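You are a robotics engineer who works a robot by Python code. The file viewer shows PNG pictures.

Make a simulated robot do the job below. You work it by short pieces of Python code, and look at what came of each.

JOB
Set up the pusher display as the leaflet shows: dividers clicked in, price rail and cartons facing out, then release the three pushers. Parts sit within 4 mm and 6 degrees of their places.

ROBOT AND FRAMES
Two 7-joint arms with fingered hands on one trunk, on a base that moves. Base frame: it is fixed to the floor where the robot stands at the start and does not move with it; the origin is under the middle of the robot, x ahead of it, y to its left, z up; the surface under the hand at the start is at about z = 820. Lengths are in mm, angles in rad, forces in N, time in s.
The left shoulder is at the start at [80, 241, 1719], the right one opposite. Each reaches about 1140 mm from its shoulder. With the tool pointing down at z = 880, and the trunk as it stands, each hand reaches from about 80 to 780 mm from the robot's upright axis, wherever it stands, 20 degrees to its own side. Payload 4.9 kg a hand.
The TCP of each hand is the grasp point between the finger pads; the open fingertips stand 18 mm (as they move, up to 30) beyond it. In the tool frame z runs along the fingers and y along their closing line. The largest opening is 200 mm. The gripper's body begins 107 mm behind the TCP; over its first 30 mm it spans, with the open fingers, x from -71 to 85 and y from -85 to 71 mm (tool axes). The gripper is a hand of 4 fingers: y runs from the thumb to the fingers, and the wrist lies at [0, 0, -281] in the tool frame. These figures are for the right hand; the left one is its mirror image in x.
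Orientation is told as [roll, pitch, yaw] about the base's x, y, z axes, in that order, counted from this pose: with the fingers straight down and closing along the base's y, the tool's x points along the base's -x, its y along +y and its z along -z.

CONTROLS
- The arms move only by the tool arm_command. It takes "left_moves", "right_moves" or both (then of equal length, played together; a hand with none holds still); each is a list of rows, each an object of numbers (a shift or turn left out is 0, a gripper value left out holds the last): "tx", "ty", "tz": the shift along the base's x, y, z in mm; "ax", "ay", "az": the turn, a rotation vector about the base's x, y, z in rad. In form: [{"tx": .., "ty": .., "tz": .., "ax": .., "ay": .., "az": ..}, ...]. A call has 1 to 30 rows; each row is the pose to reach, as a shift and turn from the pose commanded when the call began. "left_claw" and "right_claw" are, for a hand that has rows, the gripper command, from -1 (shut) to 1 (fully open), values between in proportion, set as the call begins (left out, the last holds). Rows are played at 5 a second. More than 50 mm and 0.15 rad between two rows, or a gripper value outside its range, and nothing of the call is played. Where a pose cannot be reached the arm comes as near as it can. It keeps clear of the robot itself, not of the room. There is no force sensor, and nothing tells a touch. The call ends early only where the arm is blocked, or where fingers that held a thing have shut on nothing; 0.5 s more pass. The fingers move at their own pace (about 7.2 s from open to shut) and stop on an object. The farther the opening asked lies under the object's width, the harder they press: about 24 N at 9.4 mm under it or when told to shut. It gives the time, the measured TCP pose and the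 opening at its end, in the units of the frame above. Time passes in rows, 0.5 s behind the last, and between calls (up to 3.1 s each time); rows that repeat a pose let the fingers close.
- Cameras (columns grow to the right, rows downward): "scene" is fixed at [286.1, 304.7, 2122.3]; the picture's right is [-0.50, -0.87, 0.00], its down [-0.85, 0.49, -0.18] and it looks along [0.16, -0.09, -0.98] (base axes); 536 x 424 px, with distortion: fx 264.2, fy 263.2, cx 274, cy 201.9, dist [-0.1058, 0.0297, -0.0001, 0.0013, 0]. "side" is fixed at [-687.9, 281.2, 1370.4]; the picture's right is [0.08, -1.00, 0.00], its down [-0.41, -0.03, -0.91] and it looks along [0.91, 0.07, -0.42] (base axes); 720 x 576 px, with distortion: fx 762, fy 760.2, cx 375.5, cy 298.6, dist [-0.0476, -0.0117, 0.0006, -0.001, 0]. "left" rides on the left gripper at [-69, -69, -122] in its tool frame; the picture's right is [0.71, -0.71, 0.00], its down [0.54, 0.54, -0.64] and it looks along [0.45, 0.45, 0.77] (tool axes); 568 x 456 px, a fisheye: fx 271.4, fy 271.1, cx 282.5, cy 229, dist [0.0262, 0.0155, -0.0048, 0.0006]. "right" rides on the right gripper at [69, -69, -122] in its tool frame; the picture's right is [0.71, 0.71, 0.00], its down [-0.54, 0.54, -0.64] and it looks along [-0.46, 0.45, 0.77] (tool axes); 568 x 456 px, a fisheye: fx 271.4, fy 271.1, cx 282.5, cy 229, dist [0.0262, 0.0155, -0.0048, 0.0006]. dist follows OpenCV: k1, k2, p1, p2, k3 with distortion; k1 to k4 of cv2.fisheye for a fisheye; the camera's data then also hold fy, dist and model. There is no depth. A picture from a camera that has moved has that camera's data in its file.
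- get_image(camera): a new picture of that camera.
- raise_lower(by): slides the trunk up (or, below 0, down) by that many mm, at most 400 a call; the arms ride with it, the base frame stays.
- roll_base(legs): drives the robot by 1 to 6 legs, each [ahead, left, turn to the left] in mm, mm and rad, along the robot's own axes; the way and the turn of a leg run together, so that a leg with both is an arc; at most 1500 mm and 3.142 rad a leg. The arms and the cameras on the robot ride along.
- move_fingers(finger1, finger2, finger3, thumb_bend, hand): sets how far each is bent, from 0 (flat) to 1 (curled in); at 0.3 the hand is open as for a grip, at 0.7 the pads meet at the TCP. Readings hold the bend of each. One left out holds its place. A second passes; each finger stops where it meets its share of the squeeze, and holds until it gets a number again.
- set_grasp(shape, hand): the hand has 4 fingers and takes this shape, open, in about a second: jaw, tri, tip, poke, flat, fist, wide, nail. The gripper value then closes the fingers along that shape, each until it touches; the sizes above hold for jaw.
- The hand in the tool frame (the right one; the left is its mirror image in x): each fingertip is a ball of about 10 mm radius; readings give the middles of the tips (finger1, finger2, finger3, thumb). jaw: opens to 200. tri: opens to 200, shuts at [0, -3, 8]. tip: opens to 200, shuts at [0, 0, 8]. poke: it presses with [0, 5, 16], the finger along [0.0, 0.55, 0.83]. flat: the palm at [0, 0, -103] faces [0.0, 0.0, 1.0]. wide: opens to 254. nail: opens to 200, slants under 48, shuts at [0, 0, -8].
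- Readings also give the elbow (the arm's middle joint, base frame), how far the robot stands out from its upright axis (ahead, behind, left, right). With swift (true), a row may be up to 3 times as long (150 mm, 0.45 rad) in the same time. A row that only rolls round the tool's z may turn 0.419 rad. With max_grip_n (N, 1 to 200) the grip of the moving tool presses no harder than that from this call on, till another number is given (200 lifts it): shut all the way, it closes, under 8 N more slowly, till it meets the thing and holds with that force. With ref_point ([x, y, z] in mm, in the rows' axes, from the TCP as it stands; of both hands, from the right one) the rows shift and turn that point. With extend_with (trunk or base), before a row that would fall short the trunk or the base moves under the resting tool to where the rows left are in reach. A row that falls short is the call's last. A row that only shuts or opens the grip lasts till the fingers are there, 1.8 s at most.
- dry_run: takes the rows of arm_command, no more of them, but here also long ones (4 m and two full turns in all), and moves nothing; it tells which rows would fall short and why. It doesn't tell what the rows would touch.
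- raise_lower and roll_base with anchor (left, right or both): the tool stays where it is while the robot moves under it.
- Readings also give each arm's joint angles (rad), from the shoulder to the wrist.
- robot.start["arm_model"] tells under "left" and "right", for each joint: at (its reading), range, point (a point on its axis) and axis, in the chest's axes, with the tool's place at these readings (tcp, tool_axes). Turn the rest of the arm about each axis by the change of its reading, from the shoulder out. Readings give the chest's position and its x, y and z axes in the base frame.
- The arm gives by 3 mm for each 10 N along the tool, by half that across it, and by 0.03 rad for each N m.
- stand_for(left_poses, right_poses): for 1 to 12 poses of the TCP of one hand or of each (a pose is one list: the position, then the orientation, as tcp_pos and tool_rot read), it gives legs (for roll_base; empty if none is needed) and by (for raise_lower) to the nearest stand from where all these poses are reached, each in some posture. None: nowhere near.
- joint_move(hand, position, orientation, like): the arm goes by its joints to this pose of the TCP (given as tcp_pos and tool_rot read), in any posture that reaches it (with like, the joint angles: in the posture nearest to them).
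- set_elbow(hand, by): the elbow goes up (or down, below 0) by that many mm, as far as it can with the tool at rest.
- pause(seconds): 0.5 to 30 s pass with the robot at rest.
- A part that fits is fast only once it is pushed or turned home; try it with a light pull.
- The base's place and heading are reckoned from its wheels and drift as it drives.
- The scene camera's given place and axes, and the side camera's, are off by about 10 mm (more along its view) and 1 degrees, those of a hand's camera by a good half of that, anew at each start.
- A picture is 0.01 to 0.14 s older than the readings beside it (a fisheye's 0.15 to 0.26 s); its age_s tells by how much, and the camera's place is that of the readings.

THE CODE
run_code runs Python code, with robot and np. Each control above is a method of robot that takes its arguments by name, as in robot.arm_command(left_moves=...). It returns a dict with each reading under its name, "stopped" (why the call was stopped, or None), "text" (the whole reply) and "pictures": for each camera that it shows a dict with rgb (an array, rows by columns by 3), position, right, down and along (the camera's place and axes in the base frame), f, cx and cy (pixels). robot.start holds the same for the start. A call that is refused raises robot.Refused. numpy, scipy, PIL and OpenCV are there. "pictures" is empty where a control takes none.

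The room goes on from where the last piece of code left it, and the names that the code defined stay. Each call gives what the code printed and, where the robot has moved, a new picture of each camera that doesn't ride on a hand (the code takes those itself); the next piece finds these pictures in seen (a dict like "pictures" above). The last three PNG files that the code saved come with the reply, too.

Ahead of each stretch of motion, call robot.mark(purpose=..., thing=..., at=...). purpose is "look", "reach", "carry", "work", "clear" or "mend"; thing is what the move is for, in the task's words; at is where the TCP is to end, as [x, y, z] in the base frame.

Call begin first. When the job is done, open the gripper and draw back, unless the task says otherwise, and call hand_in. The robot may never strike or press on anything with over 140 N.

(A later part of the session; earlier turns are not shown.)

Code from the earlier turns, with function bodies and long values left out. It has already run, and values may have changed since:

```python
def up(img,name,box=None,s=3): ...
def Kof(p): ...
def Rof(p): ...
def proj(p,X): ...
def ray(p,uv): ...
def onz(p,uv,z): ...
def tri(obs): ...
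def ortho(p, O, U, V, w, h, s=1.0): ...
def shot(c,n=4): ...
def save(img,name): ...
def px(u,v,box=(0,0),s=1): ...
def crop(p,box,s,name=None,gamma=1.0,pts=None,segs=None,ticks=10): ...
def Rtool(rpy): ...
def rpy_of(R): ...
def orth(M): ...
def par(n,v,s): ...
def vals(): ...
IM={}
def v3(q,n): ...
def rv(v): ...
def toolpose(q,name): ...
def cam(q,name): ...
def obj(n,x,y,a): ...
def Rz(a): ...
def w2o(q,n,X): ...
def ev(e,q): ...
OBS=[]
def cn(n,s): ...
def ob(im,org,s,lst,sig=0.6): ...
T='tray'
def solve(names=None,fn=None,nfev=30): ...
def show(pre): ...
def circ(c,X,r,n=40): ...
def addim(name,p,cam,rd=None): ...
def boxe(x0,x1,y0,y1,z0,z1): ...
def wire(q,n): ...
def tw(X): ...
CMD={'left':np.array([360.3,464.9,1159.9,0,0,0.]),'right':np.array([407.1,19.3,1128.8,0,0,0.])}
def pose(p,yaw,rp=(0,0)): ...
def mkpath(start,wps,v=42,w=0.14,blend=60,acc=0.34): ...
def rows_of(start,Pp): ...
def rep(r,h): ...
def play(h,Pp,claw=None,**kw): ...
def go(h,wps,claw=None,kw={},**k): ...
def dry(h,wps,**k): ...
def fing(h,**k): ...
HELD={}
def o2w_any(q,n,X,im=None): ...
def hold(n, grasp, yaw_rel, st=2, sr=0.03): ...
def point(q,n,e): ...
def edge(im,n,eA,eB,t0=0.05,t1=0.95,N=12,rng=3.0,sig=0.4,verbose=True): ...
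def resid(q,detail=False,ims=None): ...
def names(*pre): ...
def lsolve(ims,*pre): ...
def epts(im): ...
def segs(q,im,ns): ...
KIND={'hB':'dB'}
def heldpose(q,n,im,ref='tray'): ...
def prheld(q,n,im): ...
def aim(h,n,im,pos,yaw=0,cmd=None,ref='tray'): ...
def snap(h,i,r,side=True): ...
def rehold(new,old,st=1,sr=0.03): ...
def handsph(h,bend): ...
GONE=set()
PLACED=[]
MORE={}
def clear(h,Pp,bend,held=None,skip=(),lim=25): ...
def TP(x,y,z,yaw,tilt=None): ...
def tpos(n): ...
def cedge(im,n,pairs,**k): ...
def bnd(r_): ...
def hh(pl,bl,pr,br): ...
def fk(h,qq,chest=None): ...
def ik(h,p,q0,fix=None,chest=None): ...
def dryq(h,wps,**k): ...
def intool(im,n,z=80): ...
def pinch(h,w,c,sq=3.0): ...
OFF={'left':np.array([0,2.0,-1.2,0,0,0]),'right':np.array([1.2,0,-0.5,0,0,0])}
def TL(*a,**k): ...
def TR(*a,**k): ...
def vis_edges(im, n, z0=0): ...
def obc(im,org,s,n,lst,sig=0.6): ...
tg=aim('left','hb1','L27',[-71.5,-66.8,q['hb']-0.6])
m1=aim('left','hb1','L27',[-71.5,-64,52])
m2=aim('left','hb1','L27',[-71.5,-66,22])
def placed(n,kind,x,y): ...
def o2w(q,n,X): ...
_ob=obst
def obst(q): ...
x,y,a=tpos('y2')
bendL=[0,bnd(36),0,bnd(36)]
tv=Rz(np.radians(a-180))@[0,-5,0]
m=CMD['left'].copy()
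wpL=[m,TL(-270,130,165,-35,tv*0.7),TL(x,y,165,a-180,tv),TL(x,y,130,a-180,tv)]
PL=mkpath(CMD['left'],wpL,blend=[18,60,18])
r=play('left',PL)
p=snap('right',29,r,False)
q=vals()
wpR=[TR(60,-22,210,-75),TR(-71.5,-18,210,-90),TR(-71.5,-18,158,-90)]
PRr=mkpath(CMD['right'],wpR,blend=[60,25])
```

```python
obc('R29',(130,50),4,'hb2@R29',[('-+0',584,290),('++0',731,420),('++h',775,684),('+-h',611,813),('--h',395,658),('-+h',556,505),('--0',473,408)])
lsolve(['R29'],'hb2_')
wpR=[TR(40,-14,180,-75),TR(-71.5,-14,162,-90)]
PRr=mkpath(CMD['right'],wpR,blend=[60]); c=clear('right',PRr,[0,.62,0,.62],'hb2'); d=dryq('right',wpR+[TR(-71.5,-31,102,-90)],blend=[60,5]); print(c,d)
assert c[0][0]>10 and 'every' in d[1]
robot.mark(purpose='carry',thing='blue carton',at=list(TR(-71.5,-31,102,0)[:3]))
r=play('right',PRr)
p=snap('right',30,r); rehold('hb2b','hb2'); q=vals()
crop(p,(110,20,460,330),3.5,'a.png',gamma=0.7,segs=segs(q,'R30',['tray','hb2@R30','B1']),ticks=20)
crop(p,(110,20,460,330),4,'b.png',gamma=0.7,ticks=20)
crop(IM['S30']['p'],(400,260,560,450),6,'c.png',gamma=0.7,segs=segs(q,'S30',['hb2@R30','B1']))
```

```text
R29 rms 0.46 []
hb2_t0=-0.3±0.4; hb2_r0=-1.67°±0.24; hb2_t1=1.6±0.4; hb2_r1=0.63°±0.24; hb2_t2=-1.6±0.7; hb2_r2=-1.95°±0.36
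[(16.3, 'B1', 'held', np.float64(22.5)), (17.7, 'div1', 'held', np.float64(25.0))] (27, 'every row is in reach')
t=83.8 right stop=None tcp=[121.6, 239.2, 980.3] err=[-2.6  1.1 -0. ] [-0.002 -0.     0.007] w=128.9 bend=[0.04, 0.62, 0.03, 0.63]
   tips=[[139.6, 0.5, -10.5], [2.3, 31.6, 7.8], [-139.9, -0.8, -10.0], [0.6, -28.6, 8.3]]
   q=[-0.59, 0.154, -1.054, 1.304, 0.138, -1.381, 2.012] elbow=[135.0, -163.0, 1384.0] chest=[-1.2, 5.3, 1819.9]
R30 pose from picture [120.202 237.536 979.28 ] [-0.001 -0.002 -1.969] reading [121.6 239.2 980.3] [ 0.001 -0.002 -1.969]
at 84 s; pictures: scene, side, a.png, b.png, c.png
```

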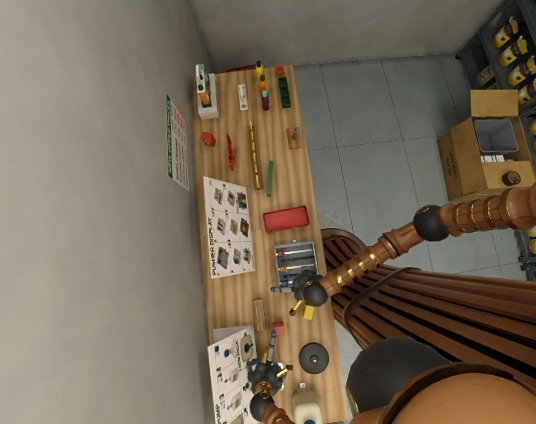

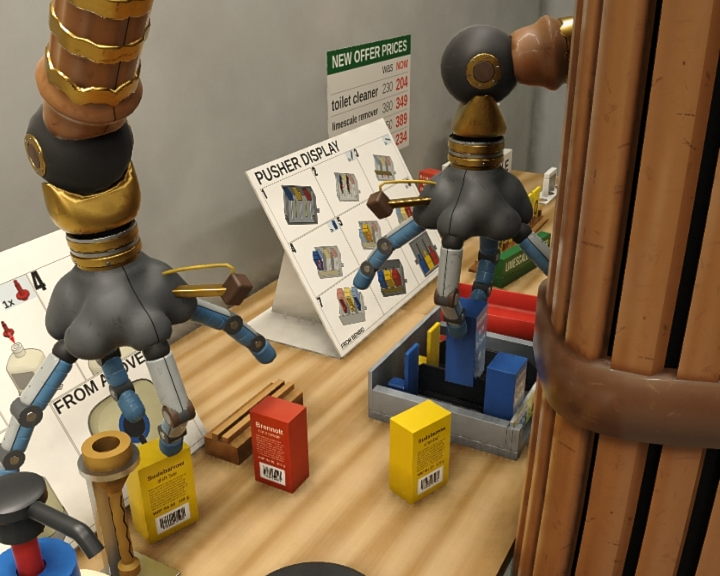

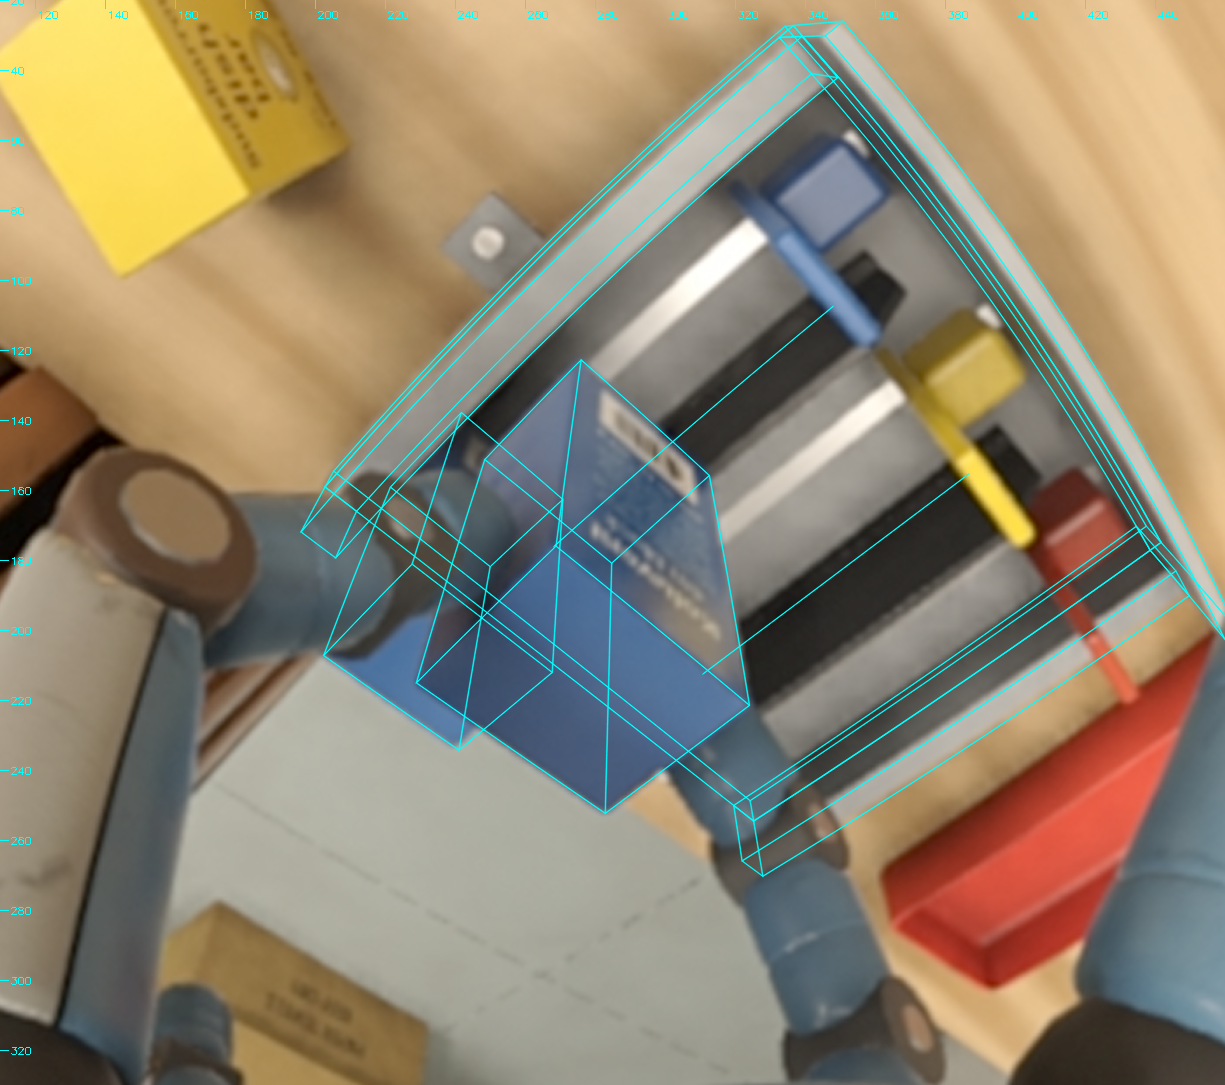

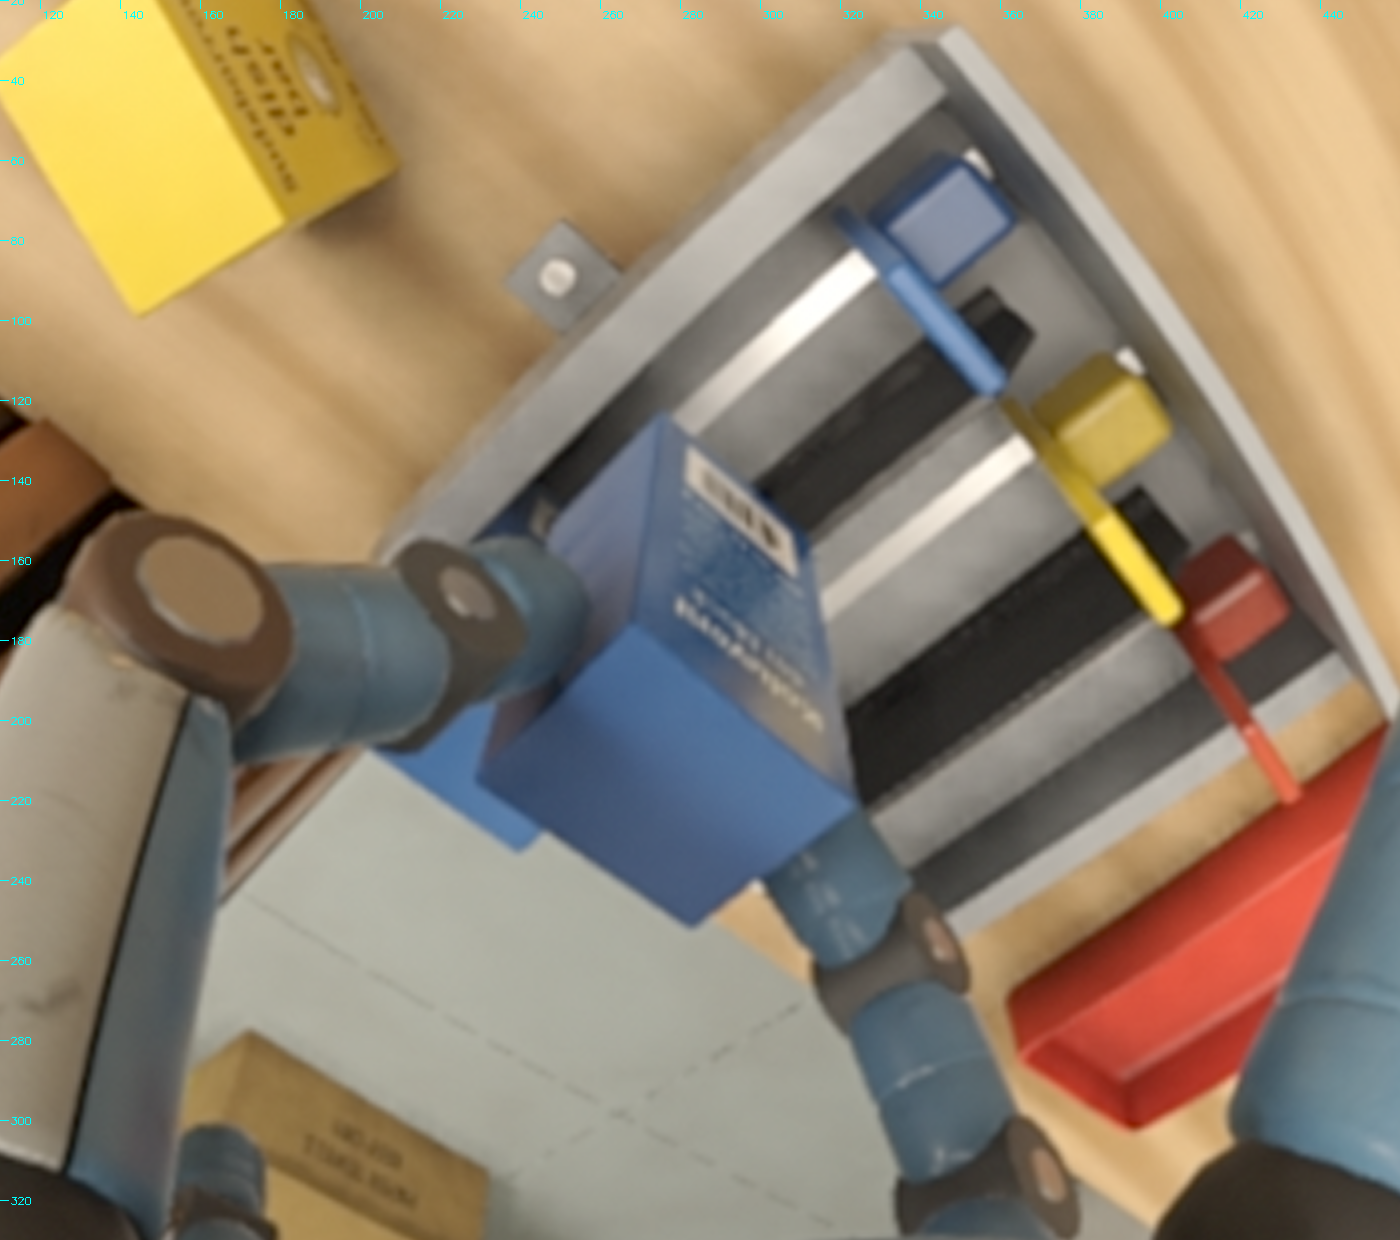

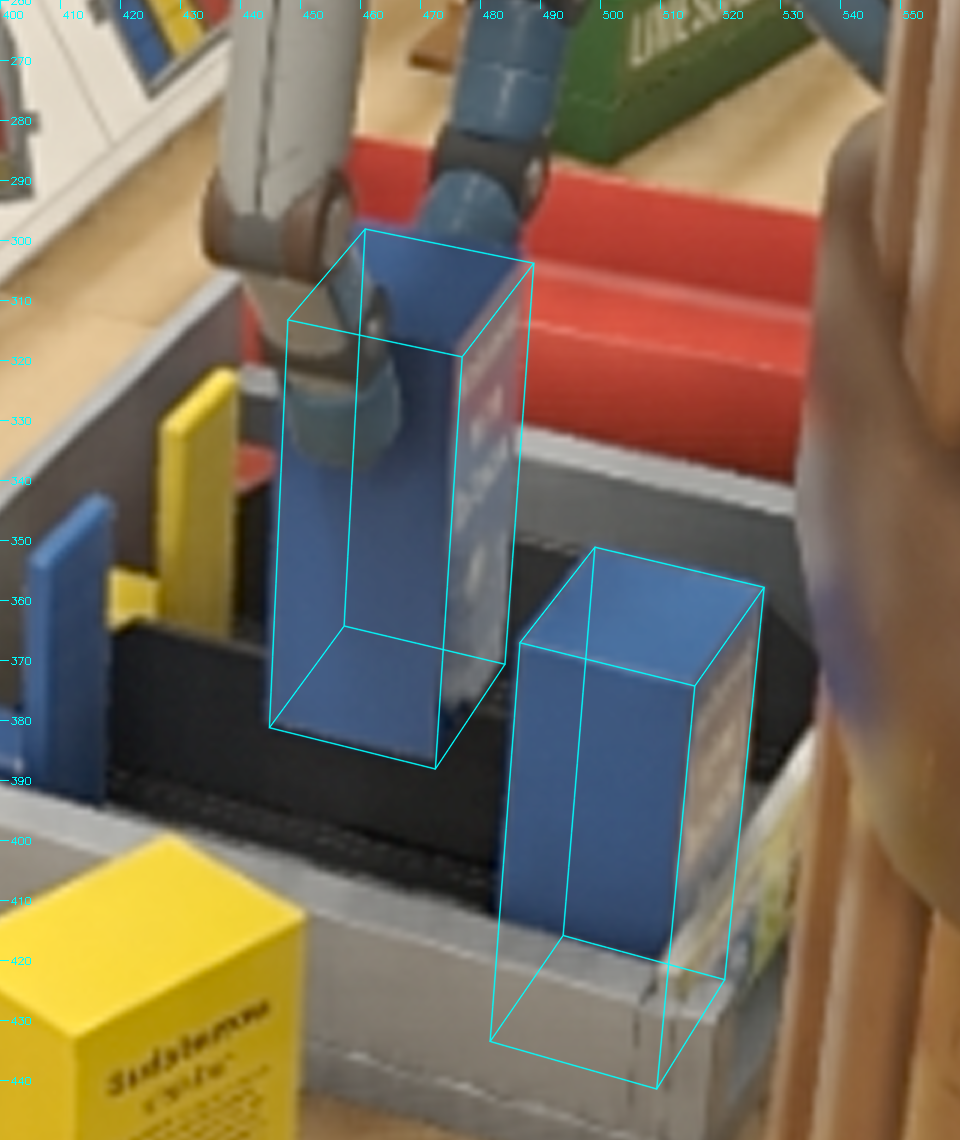

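```python
H='hb2@R30'
ob('R30',(110,20),4,[(T,'-W,D,hB',957,24),(T,'-W,D-tb,hB',936,42),(T,'-W+ts,D-tb,hs',948,89),(T,'W-ts,D-tb,hs',1337,650),(T,'W,D-tb,hs',1356,679),(T,'pbx-pw,pby,pbh',894,266),(T,'pbx+pw,pby,pbh',999,389),(T,'pyx+pw,pyy,pyh',1175,619),(T,'prx+pw,pry,prh',1294,801),('y1','+-h',283,222),('y1','++h',138,317)])
obc('R30',(110,20),4,'B1',[('+-h',520,855)])
lsolve(['R30'],'R30_')
edge('R30',T,'-W+ts,-D,hs','-W+ts,D,hs',0.35,0.9,rng=2); edge('R30',T,'W-ts,-D,hs','W-ts,D,hs',0.25,0.7,rng=2); edge('R30',T,'-W,D-tb,hB','W,D-tb,hB',0.1,0.9,rng=2)
cedge('S30',H,['--0 -+0','-+0 -+h 0.1 0.65','+-0 +-h','+-h ++h 0.05 0.3'],rng=2,sig=.3); cedge('S30','B1',['-+0 -+h 0.4 0.9','-+h ++h','+-h ++h','--h -+h','+-0 +-h 0.55 0.9'],rng=2,sig=.3)
lsolve(['R29','R30','S30'],'R30_','hb2_','B1_'); q=vals(); prheld(q,'hb2','R30'); print(tpos('B1'))
yb=tpos('B1')[1]+q['bd']+0.3
tg=aim('right','hb2','R30',[-71.5,yb,q['hb']-0.6]); m1=aim('right','hb2','R30',[-71.5,yb+7,45]); m2=aim('right','hb2','R30',[-71.5,yb+0.6,17])
print(tg,clear('right',mkpath(CMD['right'],[m1,m2,tg],v=14,blend=4),[0,.6,0,.6]),dryq('right',[m1,m2,tg],v=14,blend=4))
```

```text
R30 rms 21.25 [('y1', '(0.5*yw,-0.5*yd,yh)', array([-36.7, -66. ])), ('y1', '(0.5*yw,0.5*yd,yh)', array([-36.7, -61.5]))]
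R30_t0=0.3±0.3; R30_r0=0.13°±0.11; R30_t1=0.8±0.3; R30_r1=0.11°±0.10; R30_t2=1.9±0.4; R30_r2=-0.17°±0.08
R30 tray -W+ts,-D,hs | -W+ts,D,hs 12 [-0.4 -0.3 -0.4 -0.5 -0.6 -0.6 -0.6 -0.7 -0.5 -0.3 -0.4 -0.4]
R30 tray W-ts,-D,hs | W-ts,D,hs 12 [-0.8 -0.8 -0.9 -0.8 -0.9 -0.8 -0.8 -0.8 -0.8 -0.7 -0.7 -0.7]
R30 tray -W,D-tb,hB | W,D-tb,hB 12 [-0.4 -0.4 -0.3 -0.1 -0.2 -0.3 -0.1  0.   0.1  0.   0.   0.1]
S30 hb2@R30 (-0.5*bw,-0.5*bd,0) | (-0.5*bw,0.5*bd,0) 5 [-0.3 -0.3 -0.5 -0.5 -0.6]
S30 hb2@R30 (-0.5*bw,0.5*bd,0) | (-0.5*bw,0.5*bd,bh) 5 [ 0.2  0.  -0.2 -0.3 -0.5]
S30 hb2@R30 (0.5*bw,-0.5*bd,0) | (0.5*bw,-0.5*bd,bh) 5 [ 0.3 -0.1  0.2 -0.2 -0.5]
S30 hb2@R30 (0.5*bw,-0.5*bd,bh) | (0.5*bw,0.5*bd,bh) 5 [0.4 0.8 0.8 0.8 0.3]
S30 B1 (-0.5*bw,0.5*bd,0) | (-0.5*bw,0.5*bd,bh) 5 [-0.4 -0.6 -0.4 -0.3 -0.5]
S30 B1 (-0.5*bw,0.5*bd,bh) | (0.5*bw,0.5*bd,bh) 5 [-0.5 -0.5 -0.5 -0.6 -0.4]
S30 B1 (0.5*bw,-0.5*bd,bh) | (0.5*bw,0.5*bd,bh) 5 [0.3 0.3 0.2 0.2 0.2]
S30 B1 (-0.5*bw,-0.5*bd,bh) | (-0.5*bw,0.5*bd,bh) 5 [-0.4 -0.7 -0.6 -0.6 -0.5]
S30 B1 (0.5*bw,-0.5*bd,0) | (0.5*bw,-0.5*bd,bh) 5 [ 0.   0.   0.  -0.3 -0.1]
R29 rms 0.48 []
R30 rms 21.32 [('y1', '(0.5*yw,-0.5*yd,yh)', array([-37. , -66.2])), ('y1', '(0.5*yw,0.5*yd,yh)', array([-37. , -61.5]))]
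R30 edges rms 0.34 []
S30 edges rms 0.35 []
hb2_t0=-0.1±0.2; hb2_r0=-1.63°±0.22; hb2_t1=1.4±0.2; hb2_r1=0.46°±0.21; hb2_t2=-1.9±0.3; hb2_r2=-1.90°±0.32; B1_x=102.0±0.3; B1_y=190.0±0.2; B1_a=-23.97°±0.54; R30_t0=0.3±0.2; R30_r0=0.02°±0.10; R30_t1=0.8±0.2; R30_r1=0.02°±0.09; R30_t2=1.9±0.3; R30_r2=-0.16°±0.07
hb2 in tray [-69.62 -13.22  73.77] [ 0.33 -1.6   1.8 ]
[-71.807 -66.479  -0.777]
[118.082 222.413 918.338  -0.028  -0.007  -2.007] [(12.4, 'B1', 'th2', np.float64(7.0))] (8, 'every row is in reach')
at 84 s; pictures: scene, side
```

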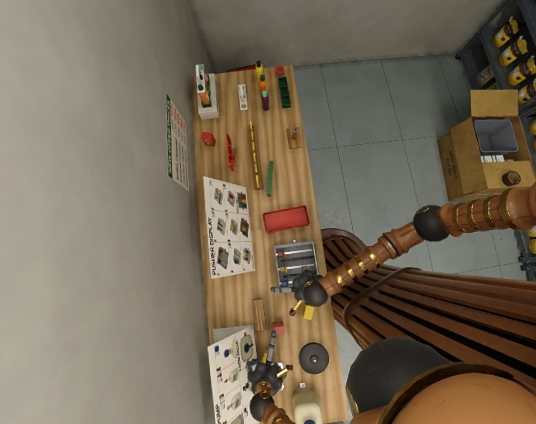

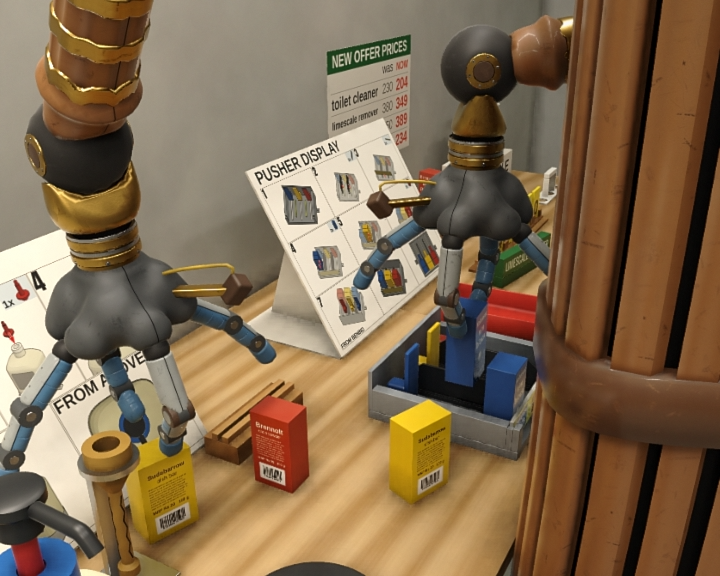

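```python
OBS[:]=[o for o in OBS if not(o[0]=='R30' and o[1]=='y1')]
ob('R30',(110,20),4,[('y1','--h',283,222),('y1','-+h',138,317)])
lsolve(['R29','R30','S30'],'R30_','hb2_','B1_'); q=vals(); prheld(q,'hb2','R30'); print(tpos('B1'))
yb=tpos('B1')[1]+q['bd']+0.2
tg=aim('right','hb2','R30',[-71.5,yb,q['hb']-0.6]); m1=aim('right','hb2','R30',[-71.5,yb+7,45]); m2=aim('right','hb2','R30',[-71.5,yb+0.6,17])
robot.mark(purpose='carry',thing='blue carton',at=list(tg[:3]))
r=go('right',[m1,m2,tg],v=14,blend=4)
park=pose([380,-215,1030],np.degrees(tg[5]))
robot.mark(purpose='clear',thing='blue carton',at=list(park[:3]))
r=fing('right',finger2=bnd(42),thumb_bend=bnd(40))
placed('B2','b2',-71.5,yb)
p=snap('right',31,r); q=vals()
crop(p,(110,0,480,330),3.5,'a.png',gamma=0.7,segs=segs(q,'R31',['tray','B2','B1']),ticks=20)
crop(IM['S31']['p'],(400,260,560,450),5,'c.png',gamma=0.7,segs=segs(q,'S31',['B2','B1']))
m=CMD['right'].copy(); m[2]+=50
print(clear('right',mkpath(CMD['right'],[m,park],blend=18),[0,.57,0,.58]),dryq('right',[m,park],blend=18))
```

```text
R29 rms 0.48 []
R30 rms 0.4 []
R30 edges rms 0.31 []
S30 edges rms 0.36 []
hb2_t0=0.2±0.2; hb2_r0=-1.70°±0.22; hb2_t1=1.2±0.2; hb2_r1=0.38°±0.21; hb2_t2=-2.5±0.3; hb2_r2=-1.87°±0.32; B1_x=102.2±0.3; B1_y=190.0±0.2; B1_a=-23.75°±0.54; R30_t0=0.7±0.2; R30_r0=-0.01°±0.10; R30_t1=0.6±0.2; R30_r1=-0.08°±0.08; R30_t2=0.9±0.3; R30_r2=-0.07°±0.06
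hb2 in tray [-69.08 -13.09  73.4 ] [ 0.26 -1.78  1.86]
[-71.694 -66.423  -0.564]
t=85.8 right stop=None tcp=[116.2, 222.4, 920.9] err=[-1.5  0.1  2.2] [-0.001 -0.004  0.   ] w=128.9 bend=[0.04, 0.62, 0.03, 0.63]
   tips=[[139.6, 0.5, -10.5], [2.3, 31.6, 7.8], [-139.9, -0.8, -10.0], [0.6, -28.6, 8.3]]
   q=[-0.641, 0.169, -1.038, 1.127, 0.185, -1.208, 2.049] elbow=[136.8, -151.9, 1384.8] chest=[-1.4, 5.0, 1819.9]
t=87.7 right stop=None tcp=[116.0, 221.6, 919.5] err=[-1.7 -0.7  0.8] [-0.001 -0.004  0.   ] w=131.9 bend=[0.04, 0.57, 0.03, 0.58]
   tips=[[139.6, 0.5, -10.5], [0.7, 41.3, 8.0], [-139.9, -0.8, -10.0], [0.3, -42.1, 9.0]]
   q=[-0.634, 0.166, -1.037, 1.129, 0.182, -1.206, 2.04] elbow=[133.4, -156.0, 1382.2] chest=[-1.4, 5.1, 1819.9]
R31 pose from picture [117.329 221.121 917.58 ] [-0.028 -0.006 -2.008] reading [116.  221.6 919.5] [-0.027 -0.005 -2.008]
[(7.1, 'B2', 'th2', np.float64(0.0)), (15.6, 'B1', 'th2', np.float64(0.0))] (16, 'every row is in reach')
at 88 s; pictures: scene, side, a.png, c.png
```

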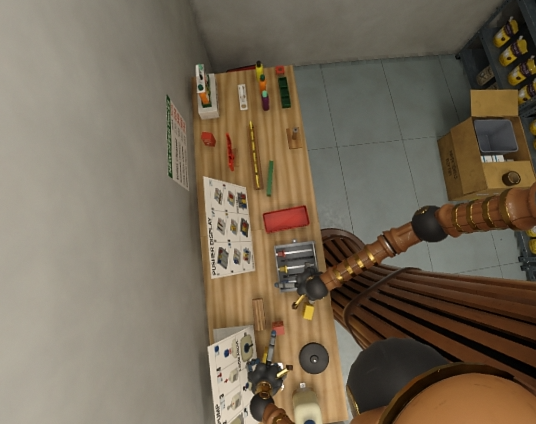

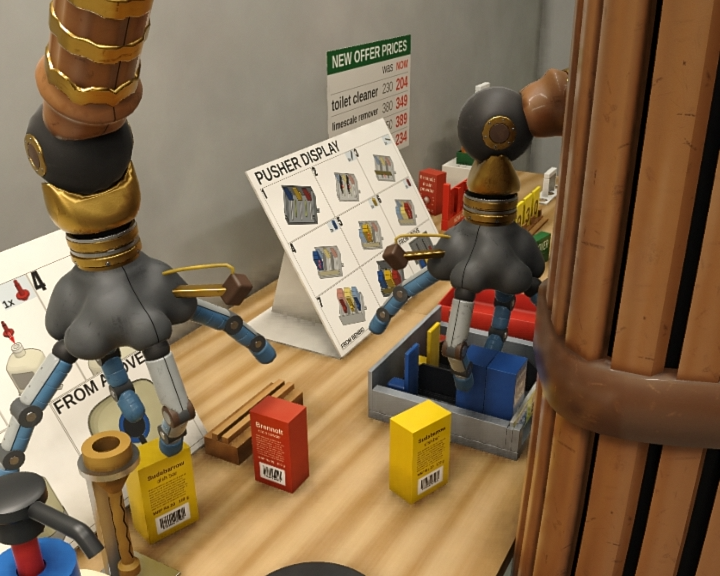

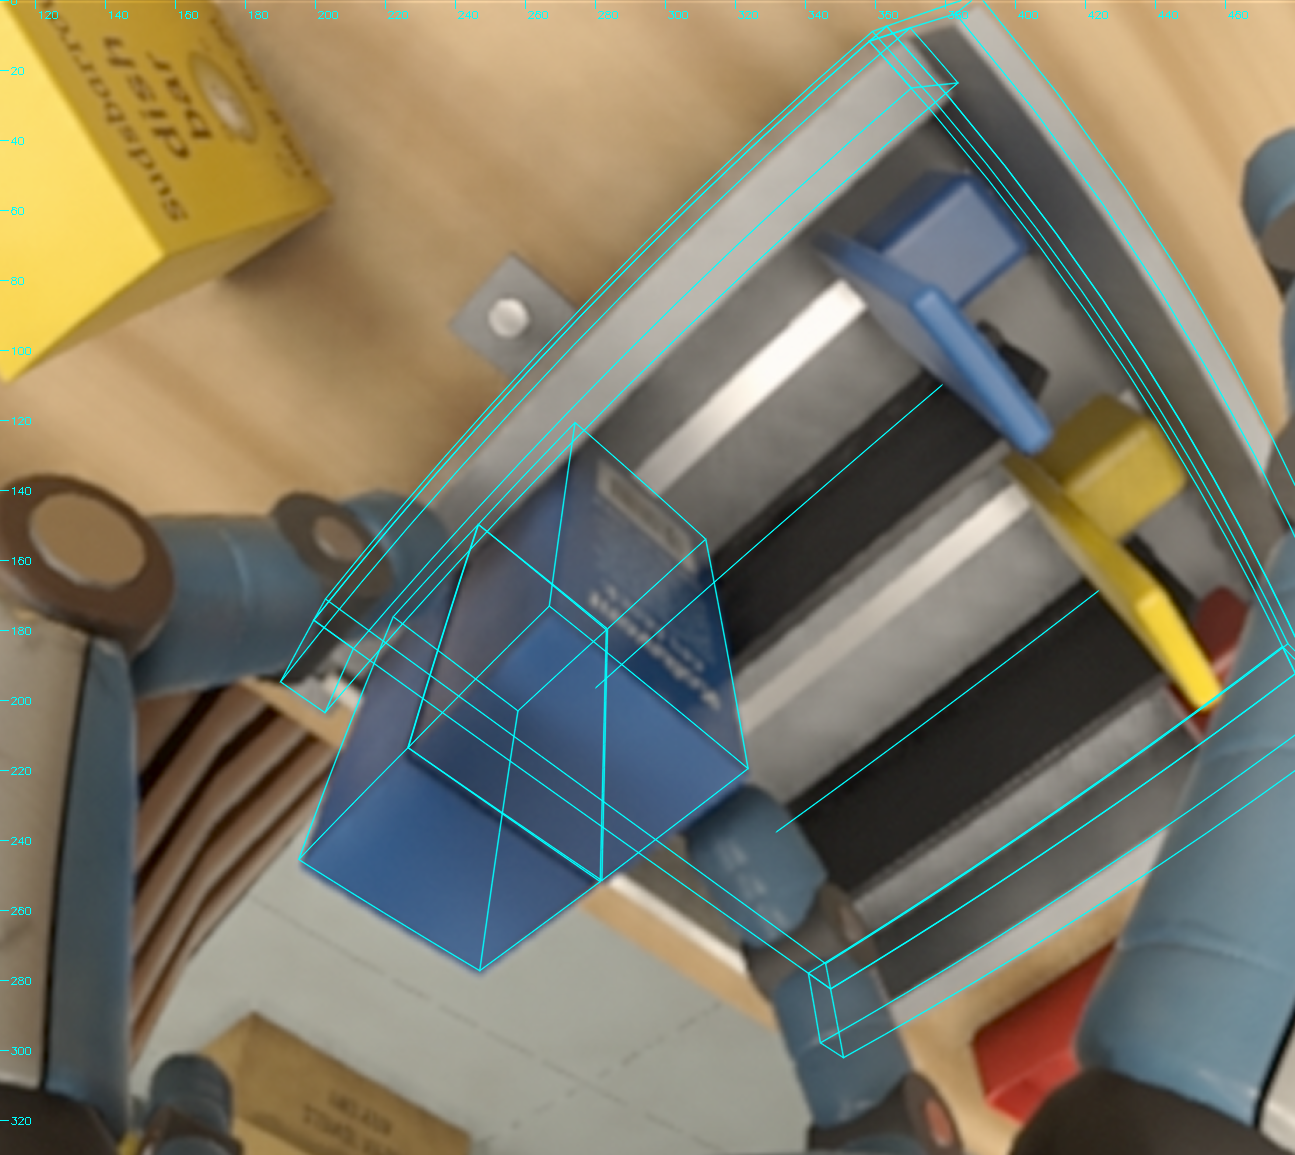

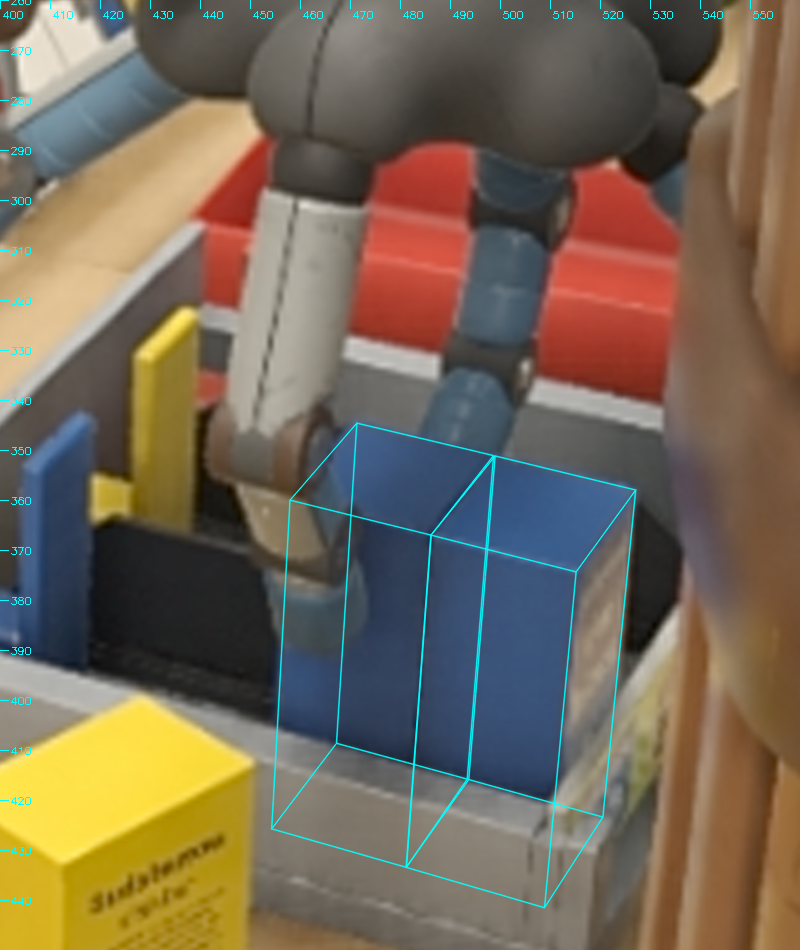

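```python
r=go('right',[m,park],blend=18)
p=snap('left',32,r,False)
cedge('L32','y2',['--h +-h','+-h ++h','--0 -+0','-+0 ++0 0.1 0.7']); cedge('L32','r1',['+-h ++h','++0 ++h'])
lsolve(['L32','L25','S0','L10','L0'],'L32_','y2_'); q=vals()
OFF['left'][:3]=CMD['left'][:3]-toolpose(q,'L32')[0]; print(OFF)
x,y,a=tpos('y2'); g=TL(x-0.7,y+0.2,90,a-180,tv)
c=clear('left',[CMD['left'],g],bendL); print(c); assert c[0][0]>5
robot.mark(purpose='reach',thing='yellow carton',at=list(g[:3]))
r=go('left',[g],v=25)
r=pinch('left',q['yd'],0)
p=snap('left',33,r,False); q=vals()
crop(p,(130,50,430,300),3,'b.png',gamma=0.7,segs=segs(q,'L33',['y2']),ticks=20)
def grab(n,obj,im,st=1.5,sr=0.05):
    q=vals(); t,Rt=toolpose(q,im); HELD[n]=(w2o(q,obj,t),Rt.T@Rz(q[obj+'_a'])); KIND[n]=obj; GONE.add(obj)
    for i in range(3): par(f'{n}_t{i}',0,st); par(f'{n}_r{i}',0,sr)
grab('hy2','y2','L33')
wp=[TL(x+3,y-3,212,a-180,tv),TL(-300,140,220,-45,Rz(np.radians(-45))@[0,-5,0]),TL(-3.5,-60,222,-180,[0,5,0]),TL(-3.5,-60,156,-180,[0,5,0])]
Pp=mkpath(CMD['left'],wp,blend=[35,40,15]); print(len(Pp),clear('left',Pp,[0,.63,0,.63],'hy2',skip=('table',)),dryq('left',wp,blend=[35,40,15]),hh(Pp,bendL,CMD['right'],[0,.57,0,.57]))
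```

```text
t=91.5 right stop=None tcp=[379.7, -216.4, 1032.2] err=[-0.3 -1.4  2.2] [-0.005  0.003 -0.001] w=131.9 bend=[0.04, 0.57, 0.03, 0.58]
   tips=[[139.6, 0.5, -10.5], [0.7, 41.3, 8.0], [-139.9, -0.8, -10.0], [0.3, -42.1, 9.0]]
   q=[-0.202, -0.335, 0.08, 1.833, 0.023, -1.503, 0.564] elbow=[-22.9, -264.6, 1382.6] chest=[-1.1, 2.3, 1819.5]
L32 pose from picture [-84.882 553.507 948.926] [-0.001 -0.09  -0.741] reading [-85.5 553.4 950.3] [-0.002 -0.09  -0.742]
L32 y2 (-0.5*yw,-0.5*yd,yh) | (0.5*yw,-0.5*yd,yh) 5 [ 0.   0.  -0.1  0.  -0.1]
L32 y2 (0.5*yw,-0.5*yd,yh) | (0.5*yw,0.5*yd,yh) 5 [1.3 1.4 1.3 1.6 1.6]
L32 y2 (-0.5*yw,-0.5*yd,0) | (-0.5*yw,0.5*yd,0) 4 [0.1 0.2 0.2 0.1]
L32 y2 (-0.5*yw,0.5*yd,0) | (0.5*yw,0.5*yd,0) 5 [-1.  -0.1 -0.7 -0.7 -0.6]
L32 r1 (0.5*rw,-0.5*rd,rh) | (0.5*rw,0.5*rd,rh) 5 [1.1 1.1 1.1 1.1 1. ]
L32 r1 (0.5*rw,0.5*rd,0) | (0.5*rw,0.5*rd,rh) 5 [-0.4 -0.5 -0.3 -0.5 -0.7]
L0 rms 0.39 [('y2', '(-0.5*yw,-0.5*yd,yh)', array([1.2, 0.2]))]
L10 rms 0.47 []
L10 edges rms 0.18 []
L25 edges rms 0.44 [('r1', '(0.5*rw,-0.5*rd,0)', '(0.5*rw,-0.5*rd,rh)', array([-0.2, -0.4,  1.5, -0.3, -0.5])), ('y2', '(-0.5*yw,0.5*yd,0)', '(0.5*yw,0.5*yd,0)', array([ 0.2, -0.2, -1.4, -1.3, -1.2])), ('y2', '(0.5*yw,0.5*yd,0)', '(0.5*yw,0.5*yd,yh)', array([-1.7,  0.2,  0.2,  0.2,  0.1]))]
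L32 edges rms 0.28 []
S0 rms 0.39 [('rail', 'rlo,-rt/2,lz0', array([-0.1,  1.9]))]
S0 edges rms 0.05 []
y2_x=-84.2±0.2; y2_y=551.8±0.1; y2_a=137.18°±0.33; L32_t0=0.5±0.3; L32_r0=0.13°±0.10; L32_t1=-0.4±0.2; L32_r1=0.02°±0.10; L32_t2=-0.6±0.4; L32_r2=-0.13°±0.09
{'left': array([0.665, 0.264, 0.424, 0.   , 0.   , 0.   ]), 'right': array([ 1.2,  0. , -0.5,  0. ,  0. ,  0. ])}
[(7.6, 'y2', 'th2', np.float64(0.75)), (12.0, 'r1', 'f12', np.float64(1.0)), (14.5, 'post', 'th0', np.float64(1.0))]
t=93.0 left stop=None tcp=[-85.4, 549.5, 909.9] err=[-1.3 -3.   0.6] [-0.003  0.    -0.004] w=130.6 bend=[0.04, 0.59, 0.02, 0.59]
   tips=[[-140.0, 0.2, -10.8], [-0.7, 38.6, 8.0], [139.8, -0.1, -9.0], [0.1, -37.4, 8.0]]
   q=[-0.293, -0.932, 0.646, 1.318, 0.997, -0.702, -0.141] elbow=[-239.1, 363.1, 1524.8] chest=[-0.9, 2.0, 1819.3]
t=94.2 left stop=None tcp=[-85.3, 549.7, 909.7] err=[-1.2 -2.8  0.4] [-0.003 -0.001 -0.004] w=128.4 bend=[0.04, 0.64, 0.02, 0.64]
   tips=[[-140.0, 0.2, -10.8], [-0.4, 25.2, 8.9], [139.8, -0.1, -9.0], [0.2, -25.1, 9.5]]
   q=[-0.293, -0.93, 0.646, 1.316, 0.997, -0.7, -0.141] elbow=[-239.1, 363.1, 1524.8] chest=[-0.9, 2.3, 1819.3]
L33 pose from picture [-85.4   551.251 910.846] [-0.002 -0.091 -0.75 ] reading [-85.3 549.7 909.7] [-0.002 -0.09  -0.751]
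27 [(11.6, 'div2', 'held', np.float64(26.0)), (12.2, 'div1', 'held', np.float64(26.0)), (16.4, 'post', 'th0', np.float64(0.0)), (18.2, 'B2', 'held', np.float64(25.0)), (18.3, 'B1', 'held', np.float64(23.5)), (19.2, 'railT', 'held', np.float64(26.0))] (27, 'every row is in reach') 223.5
at 94 s; pictures: scene, side, b.png
```

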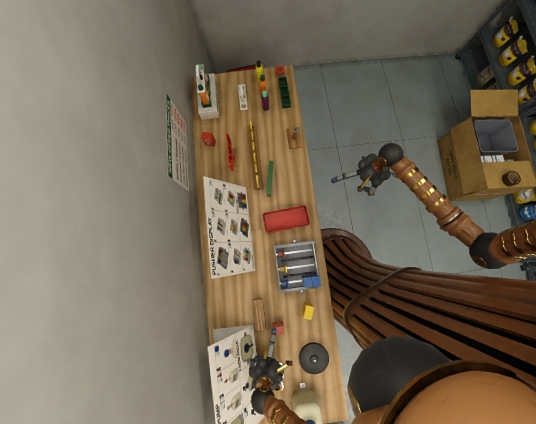

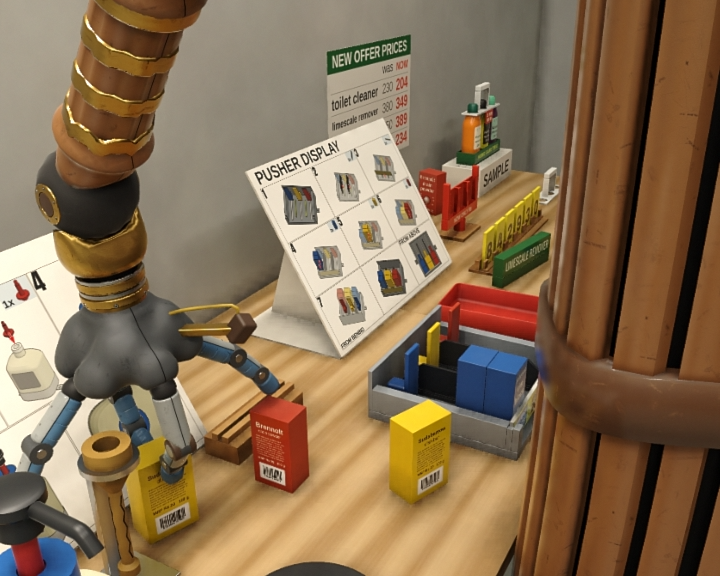

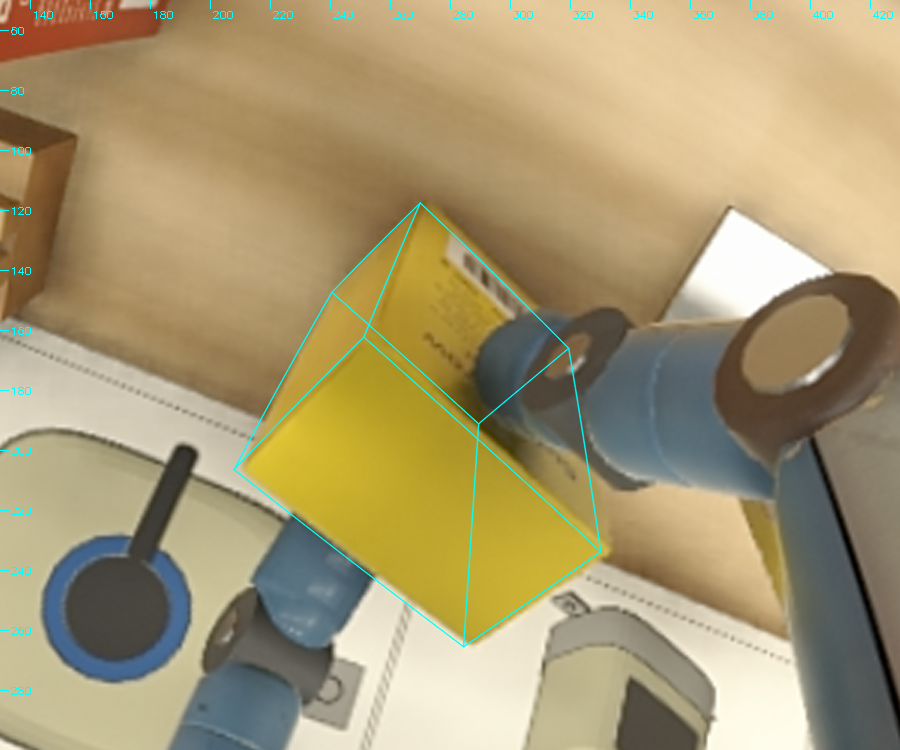

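```python
import inspect
robot.mark(purpose='carry',thing='yellow carton',at=[float(x) for x in TL(-3.5,-66.8,101,-180)[:3]])
r=play('left',Pp)
p=snap('left',34,r)
q=vals()
crop(p,(0,0,568,456),2,'a.png',gamma=0.8,segs=segs(q,'L34',['tray','hy2@L34','B1','B2']),ticks=20)
crop(IM['S34']['p'],(300,300,560,576),4,'b.png',gamma=0.8,segs=segs(q,'S34',['tray','hy2@L34','B1','B2']),ticks=20)
```

```text
t=100.8 left stop=None tcp=[169.6, 167.1, 975.3] err=[ 1.6 -2.2  0. ] [-0.004  0.006  0.003] w=127.9 bend=[0.04, 0.63, 0.02, 0.65]
   tips=[[-140.0, 0.2, -10.8], [-0.2, 25.5, 8.6], [139.8, -0.1, -9.0], [-0.6, -24.6, 9.2]]
   q=[-0.686, -0.641, 0.017, 1.859, 0.04, -1.302, -1.312] elbow=[-99.0, 389.7, 1437.0] chest=[2.0, 1.5, 1820.7]
L34 pose from picture [169.702 167.865 977.135] [ 0.006 -0.089  2.742] reading [169.6 167.1 975.3] [ 0.006 -0.091  2.739]
at 101 s; pictures: scene, side, a.png, b.png
```

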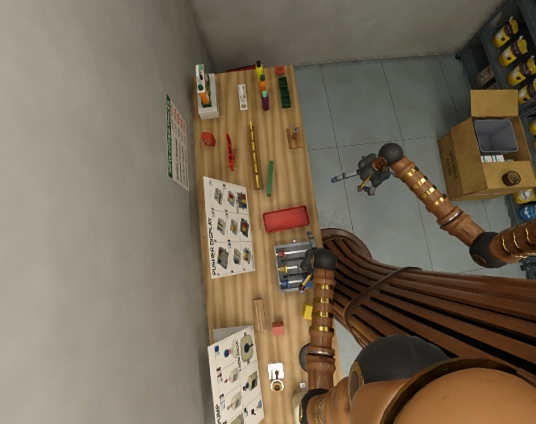

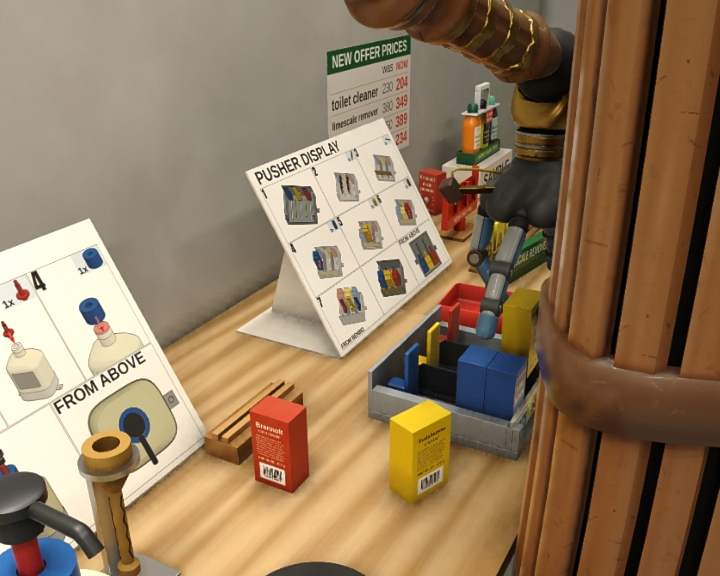

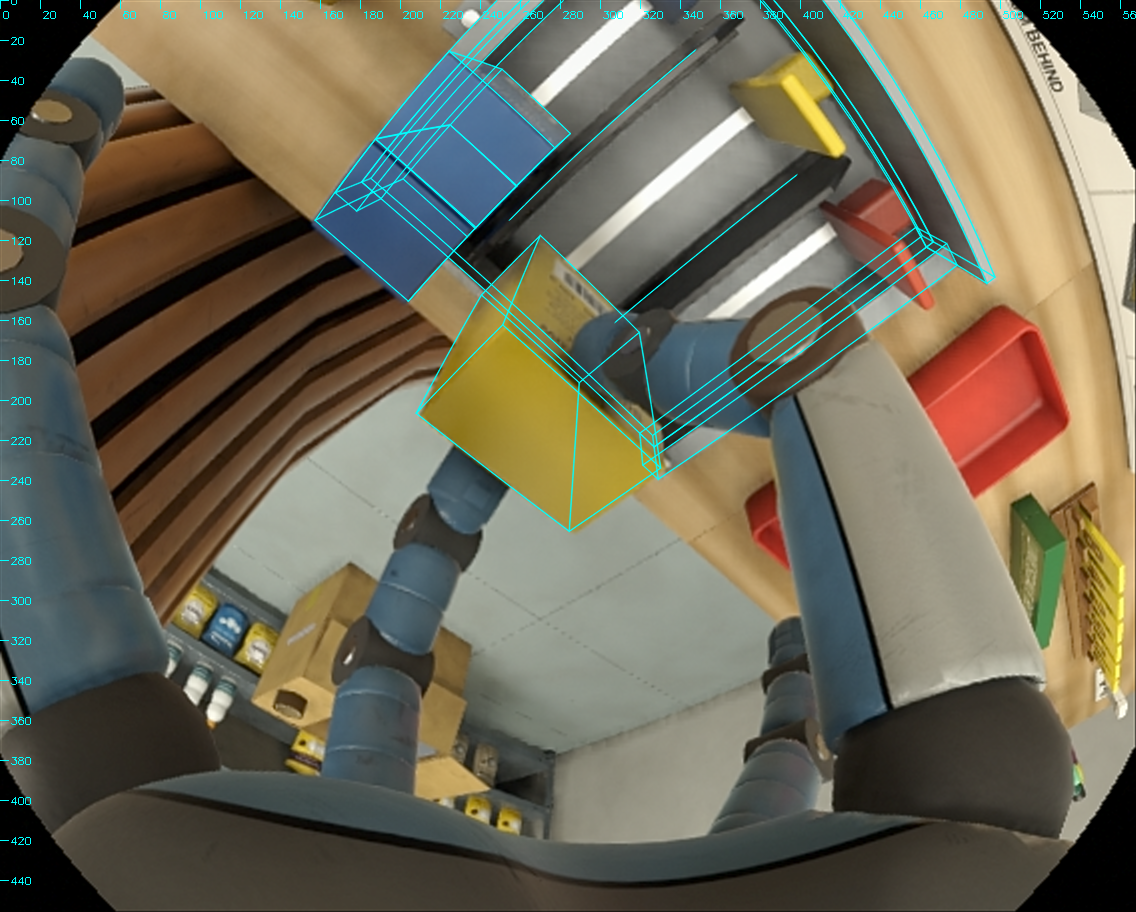

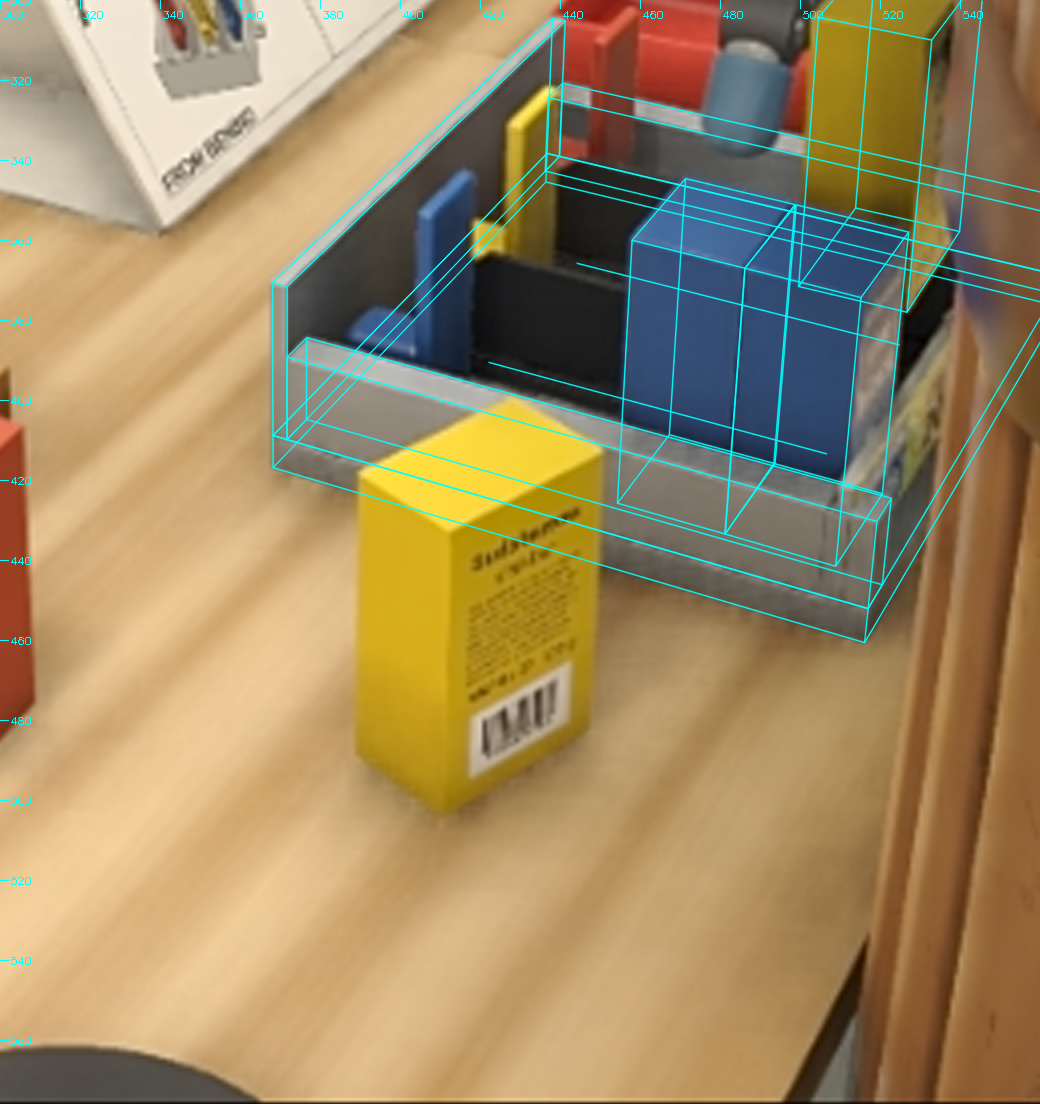

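```python
crop(IM['L34']['p'],(190,100,350,280),6,'a.png',gamma=0.8)
crop(IM['S34']['p'],(480,270,560,390),8,'b.png',gamma=0.7)
```

```text
at 101 s; pictures: a.png, b.png
```

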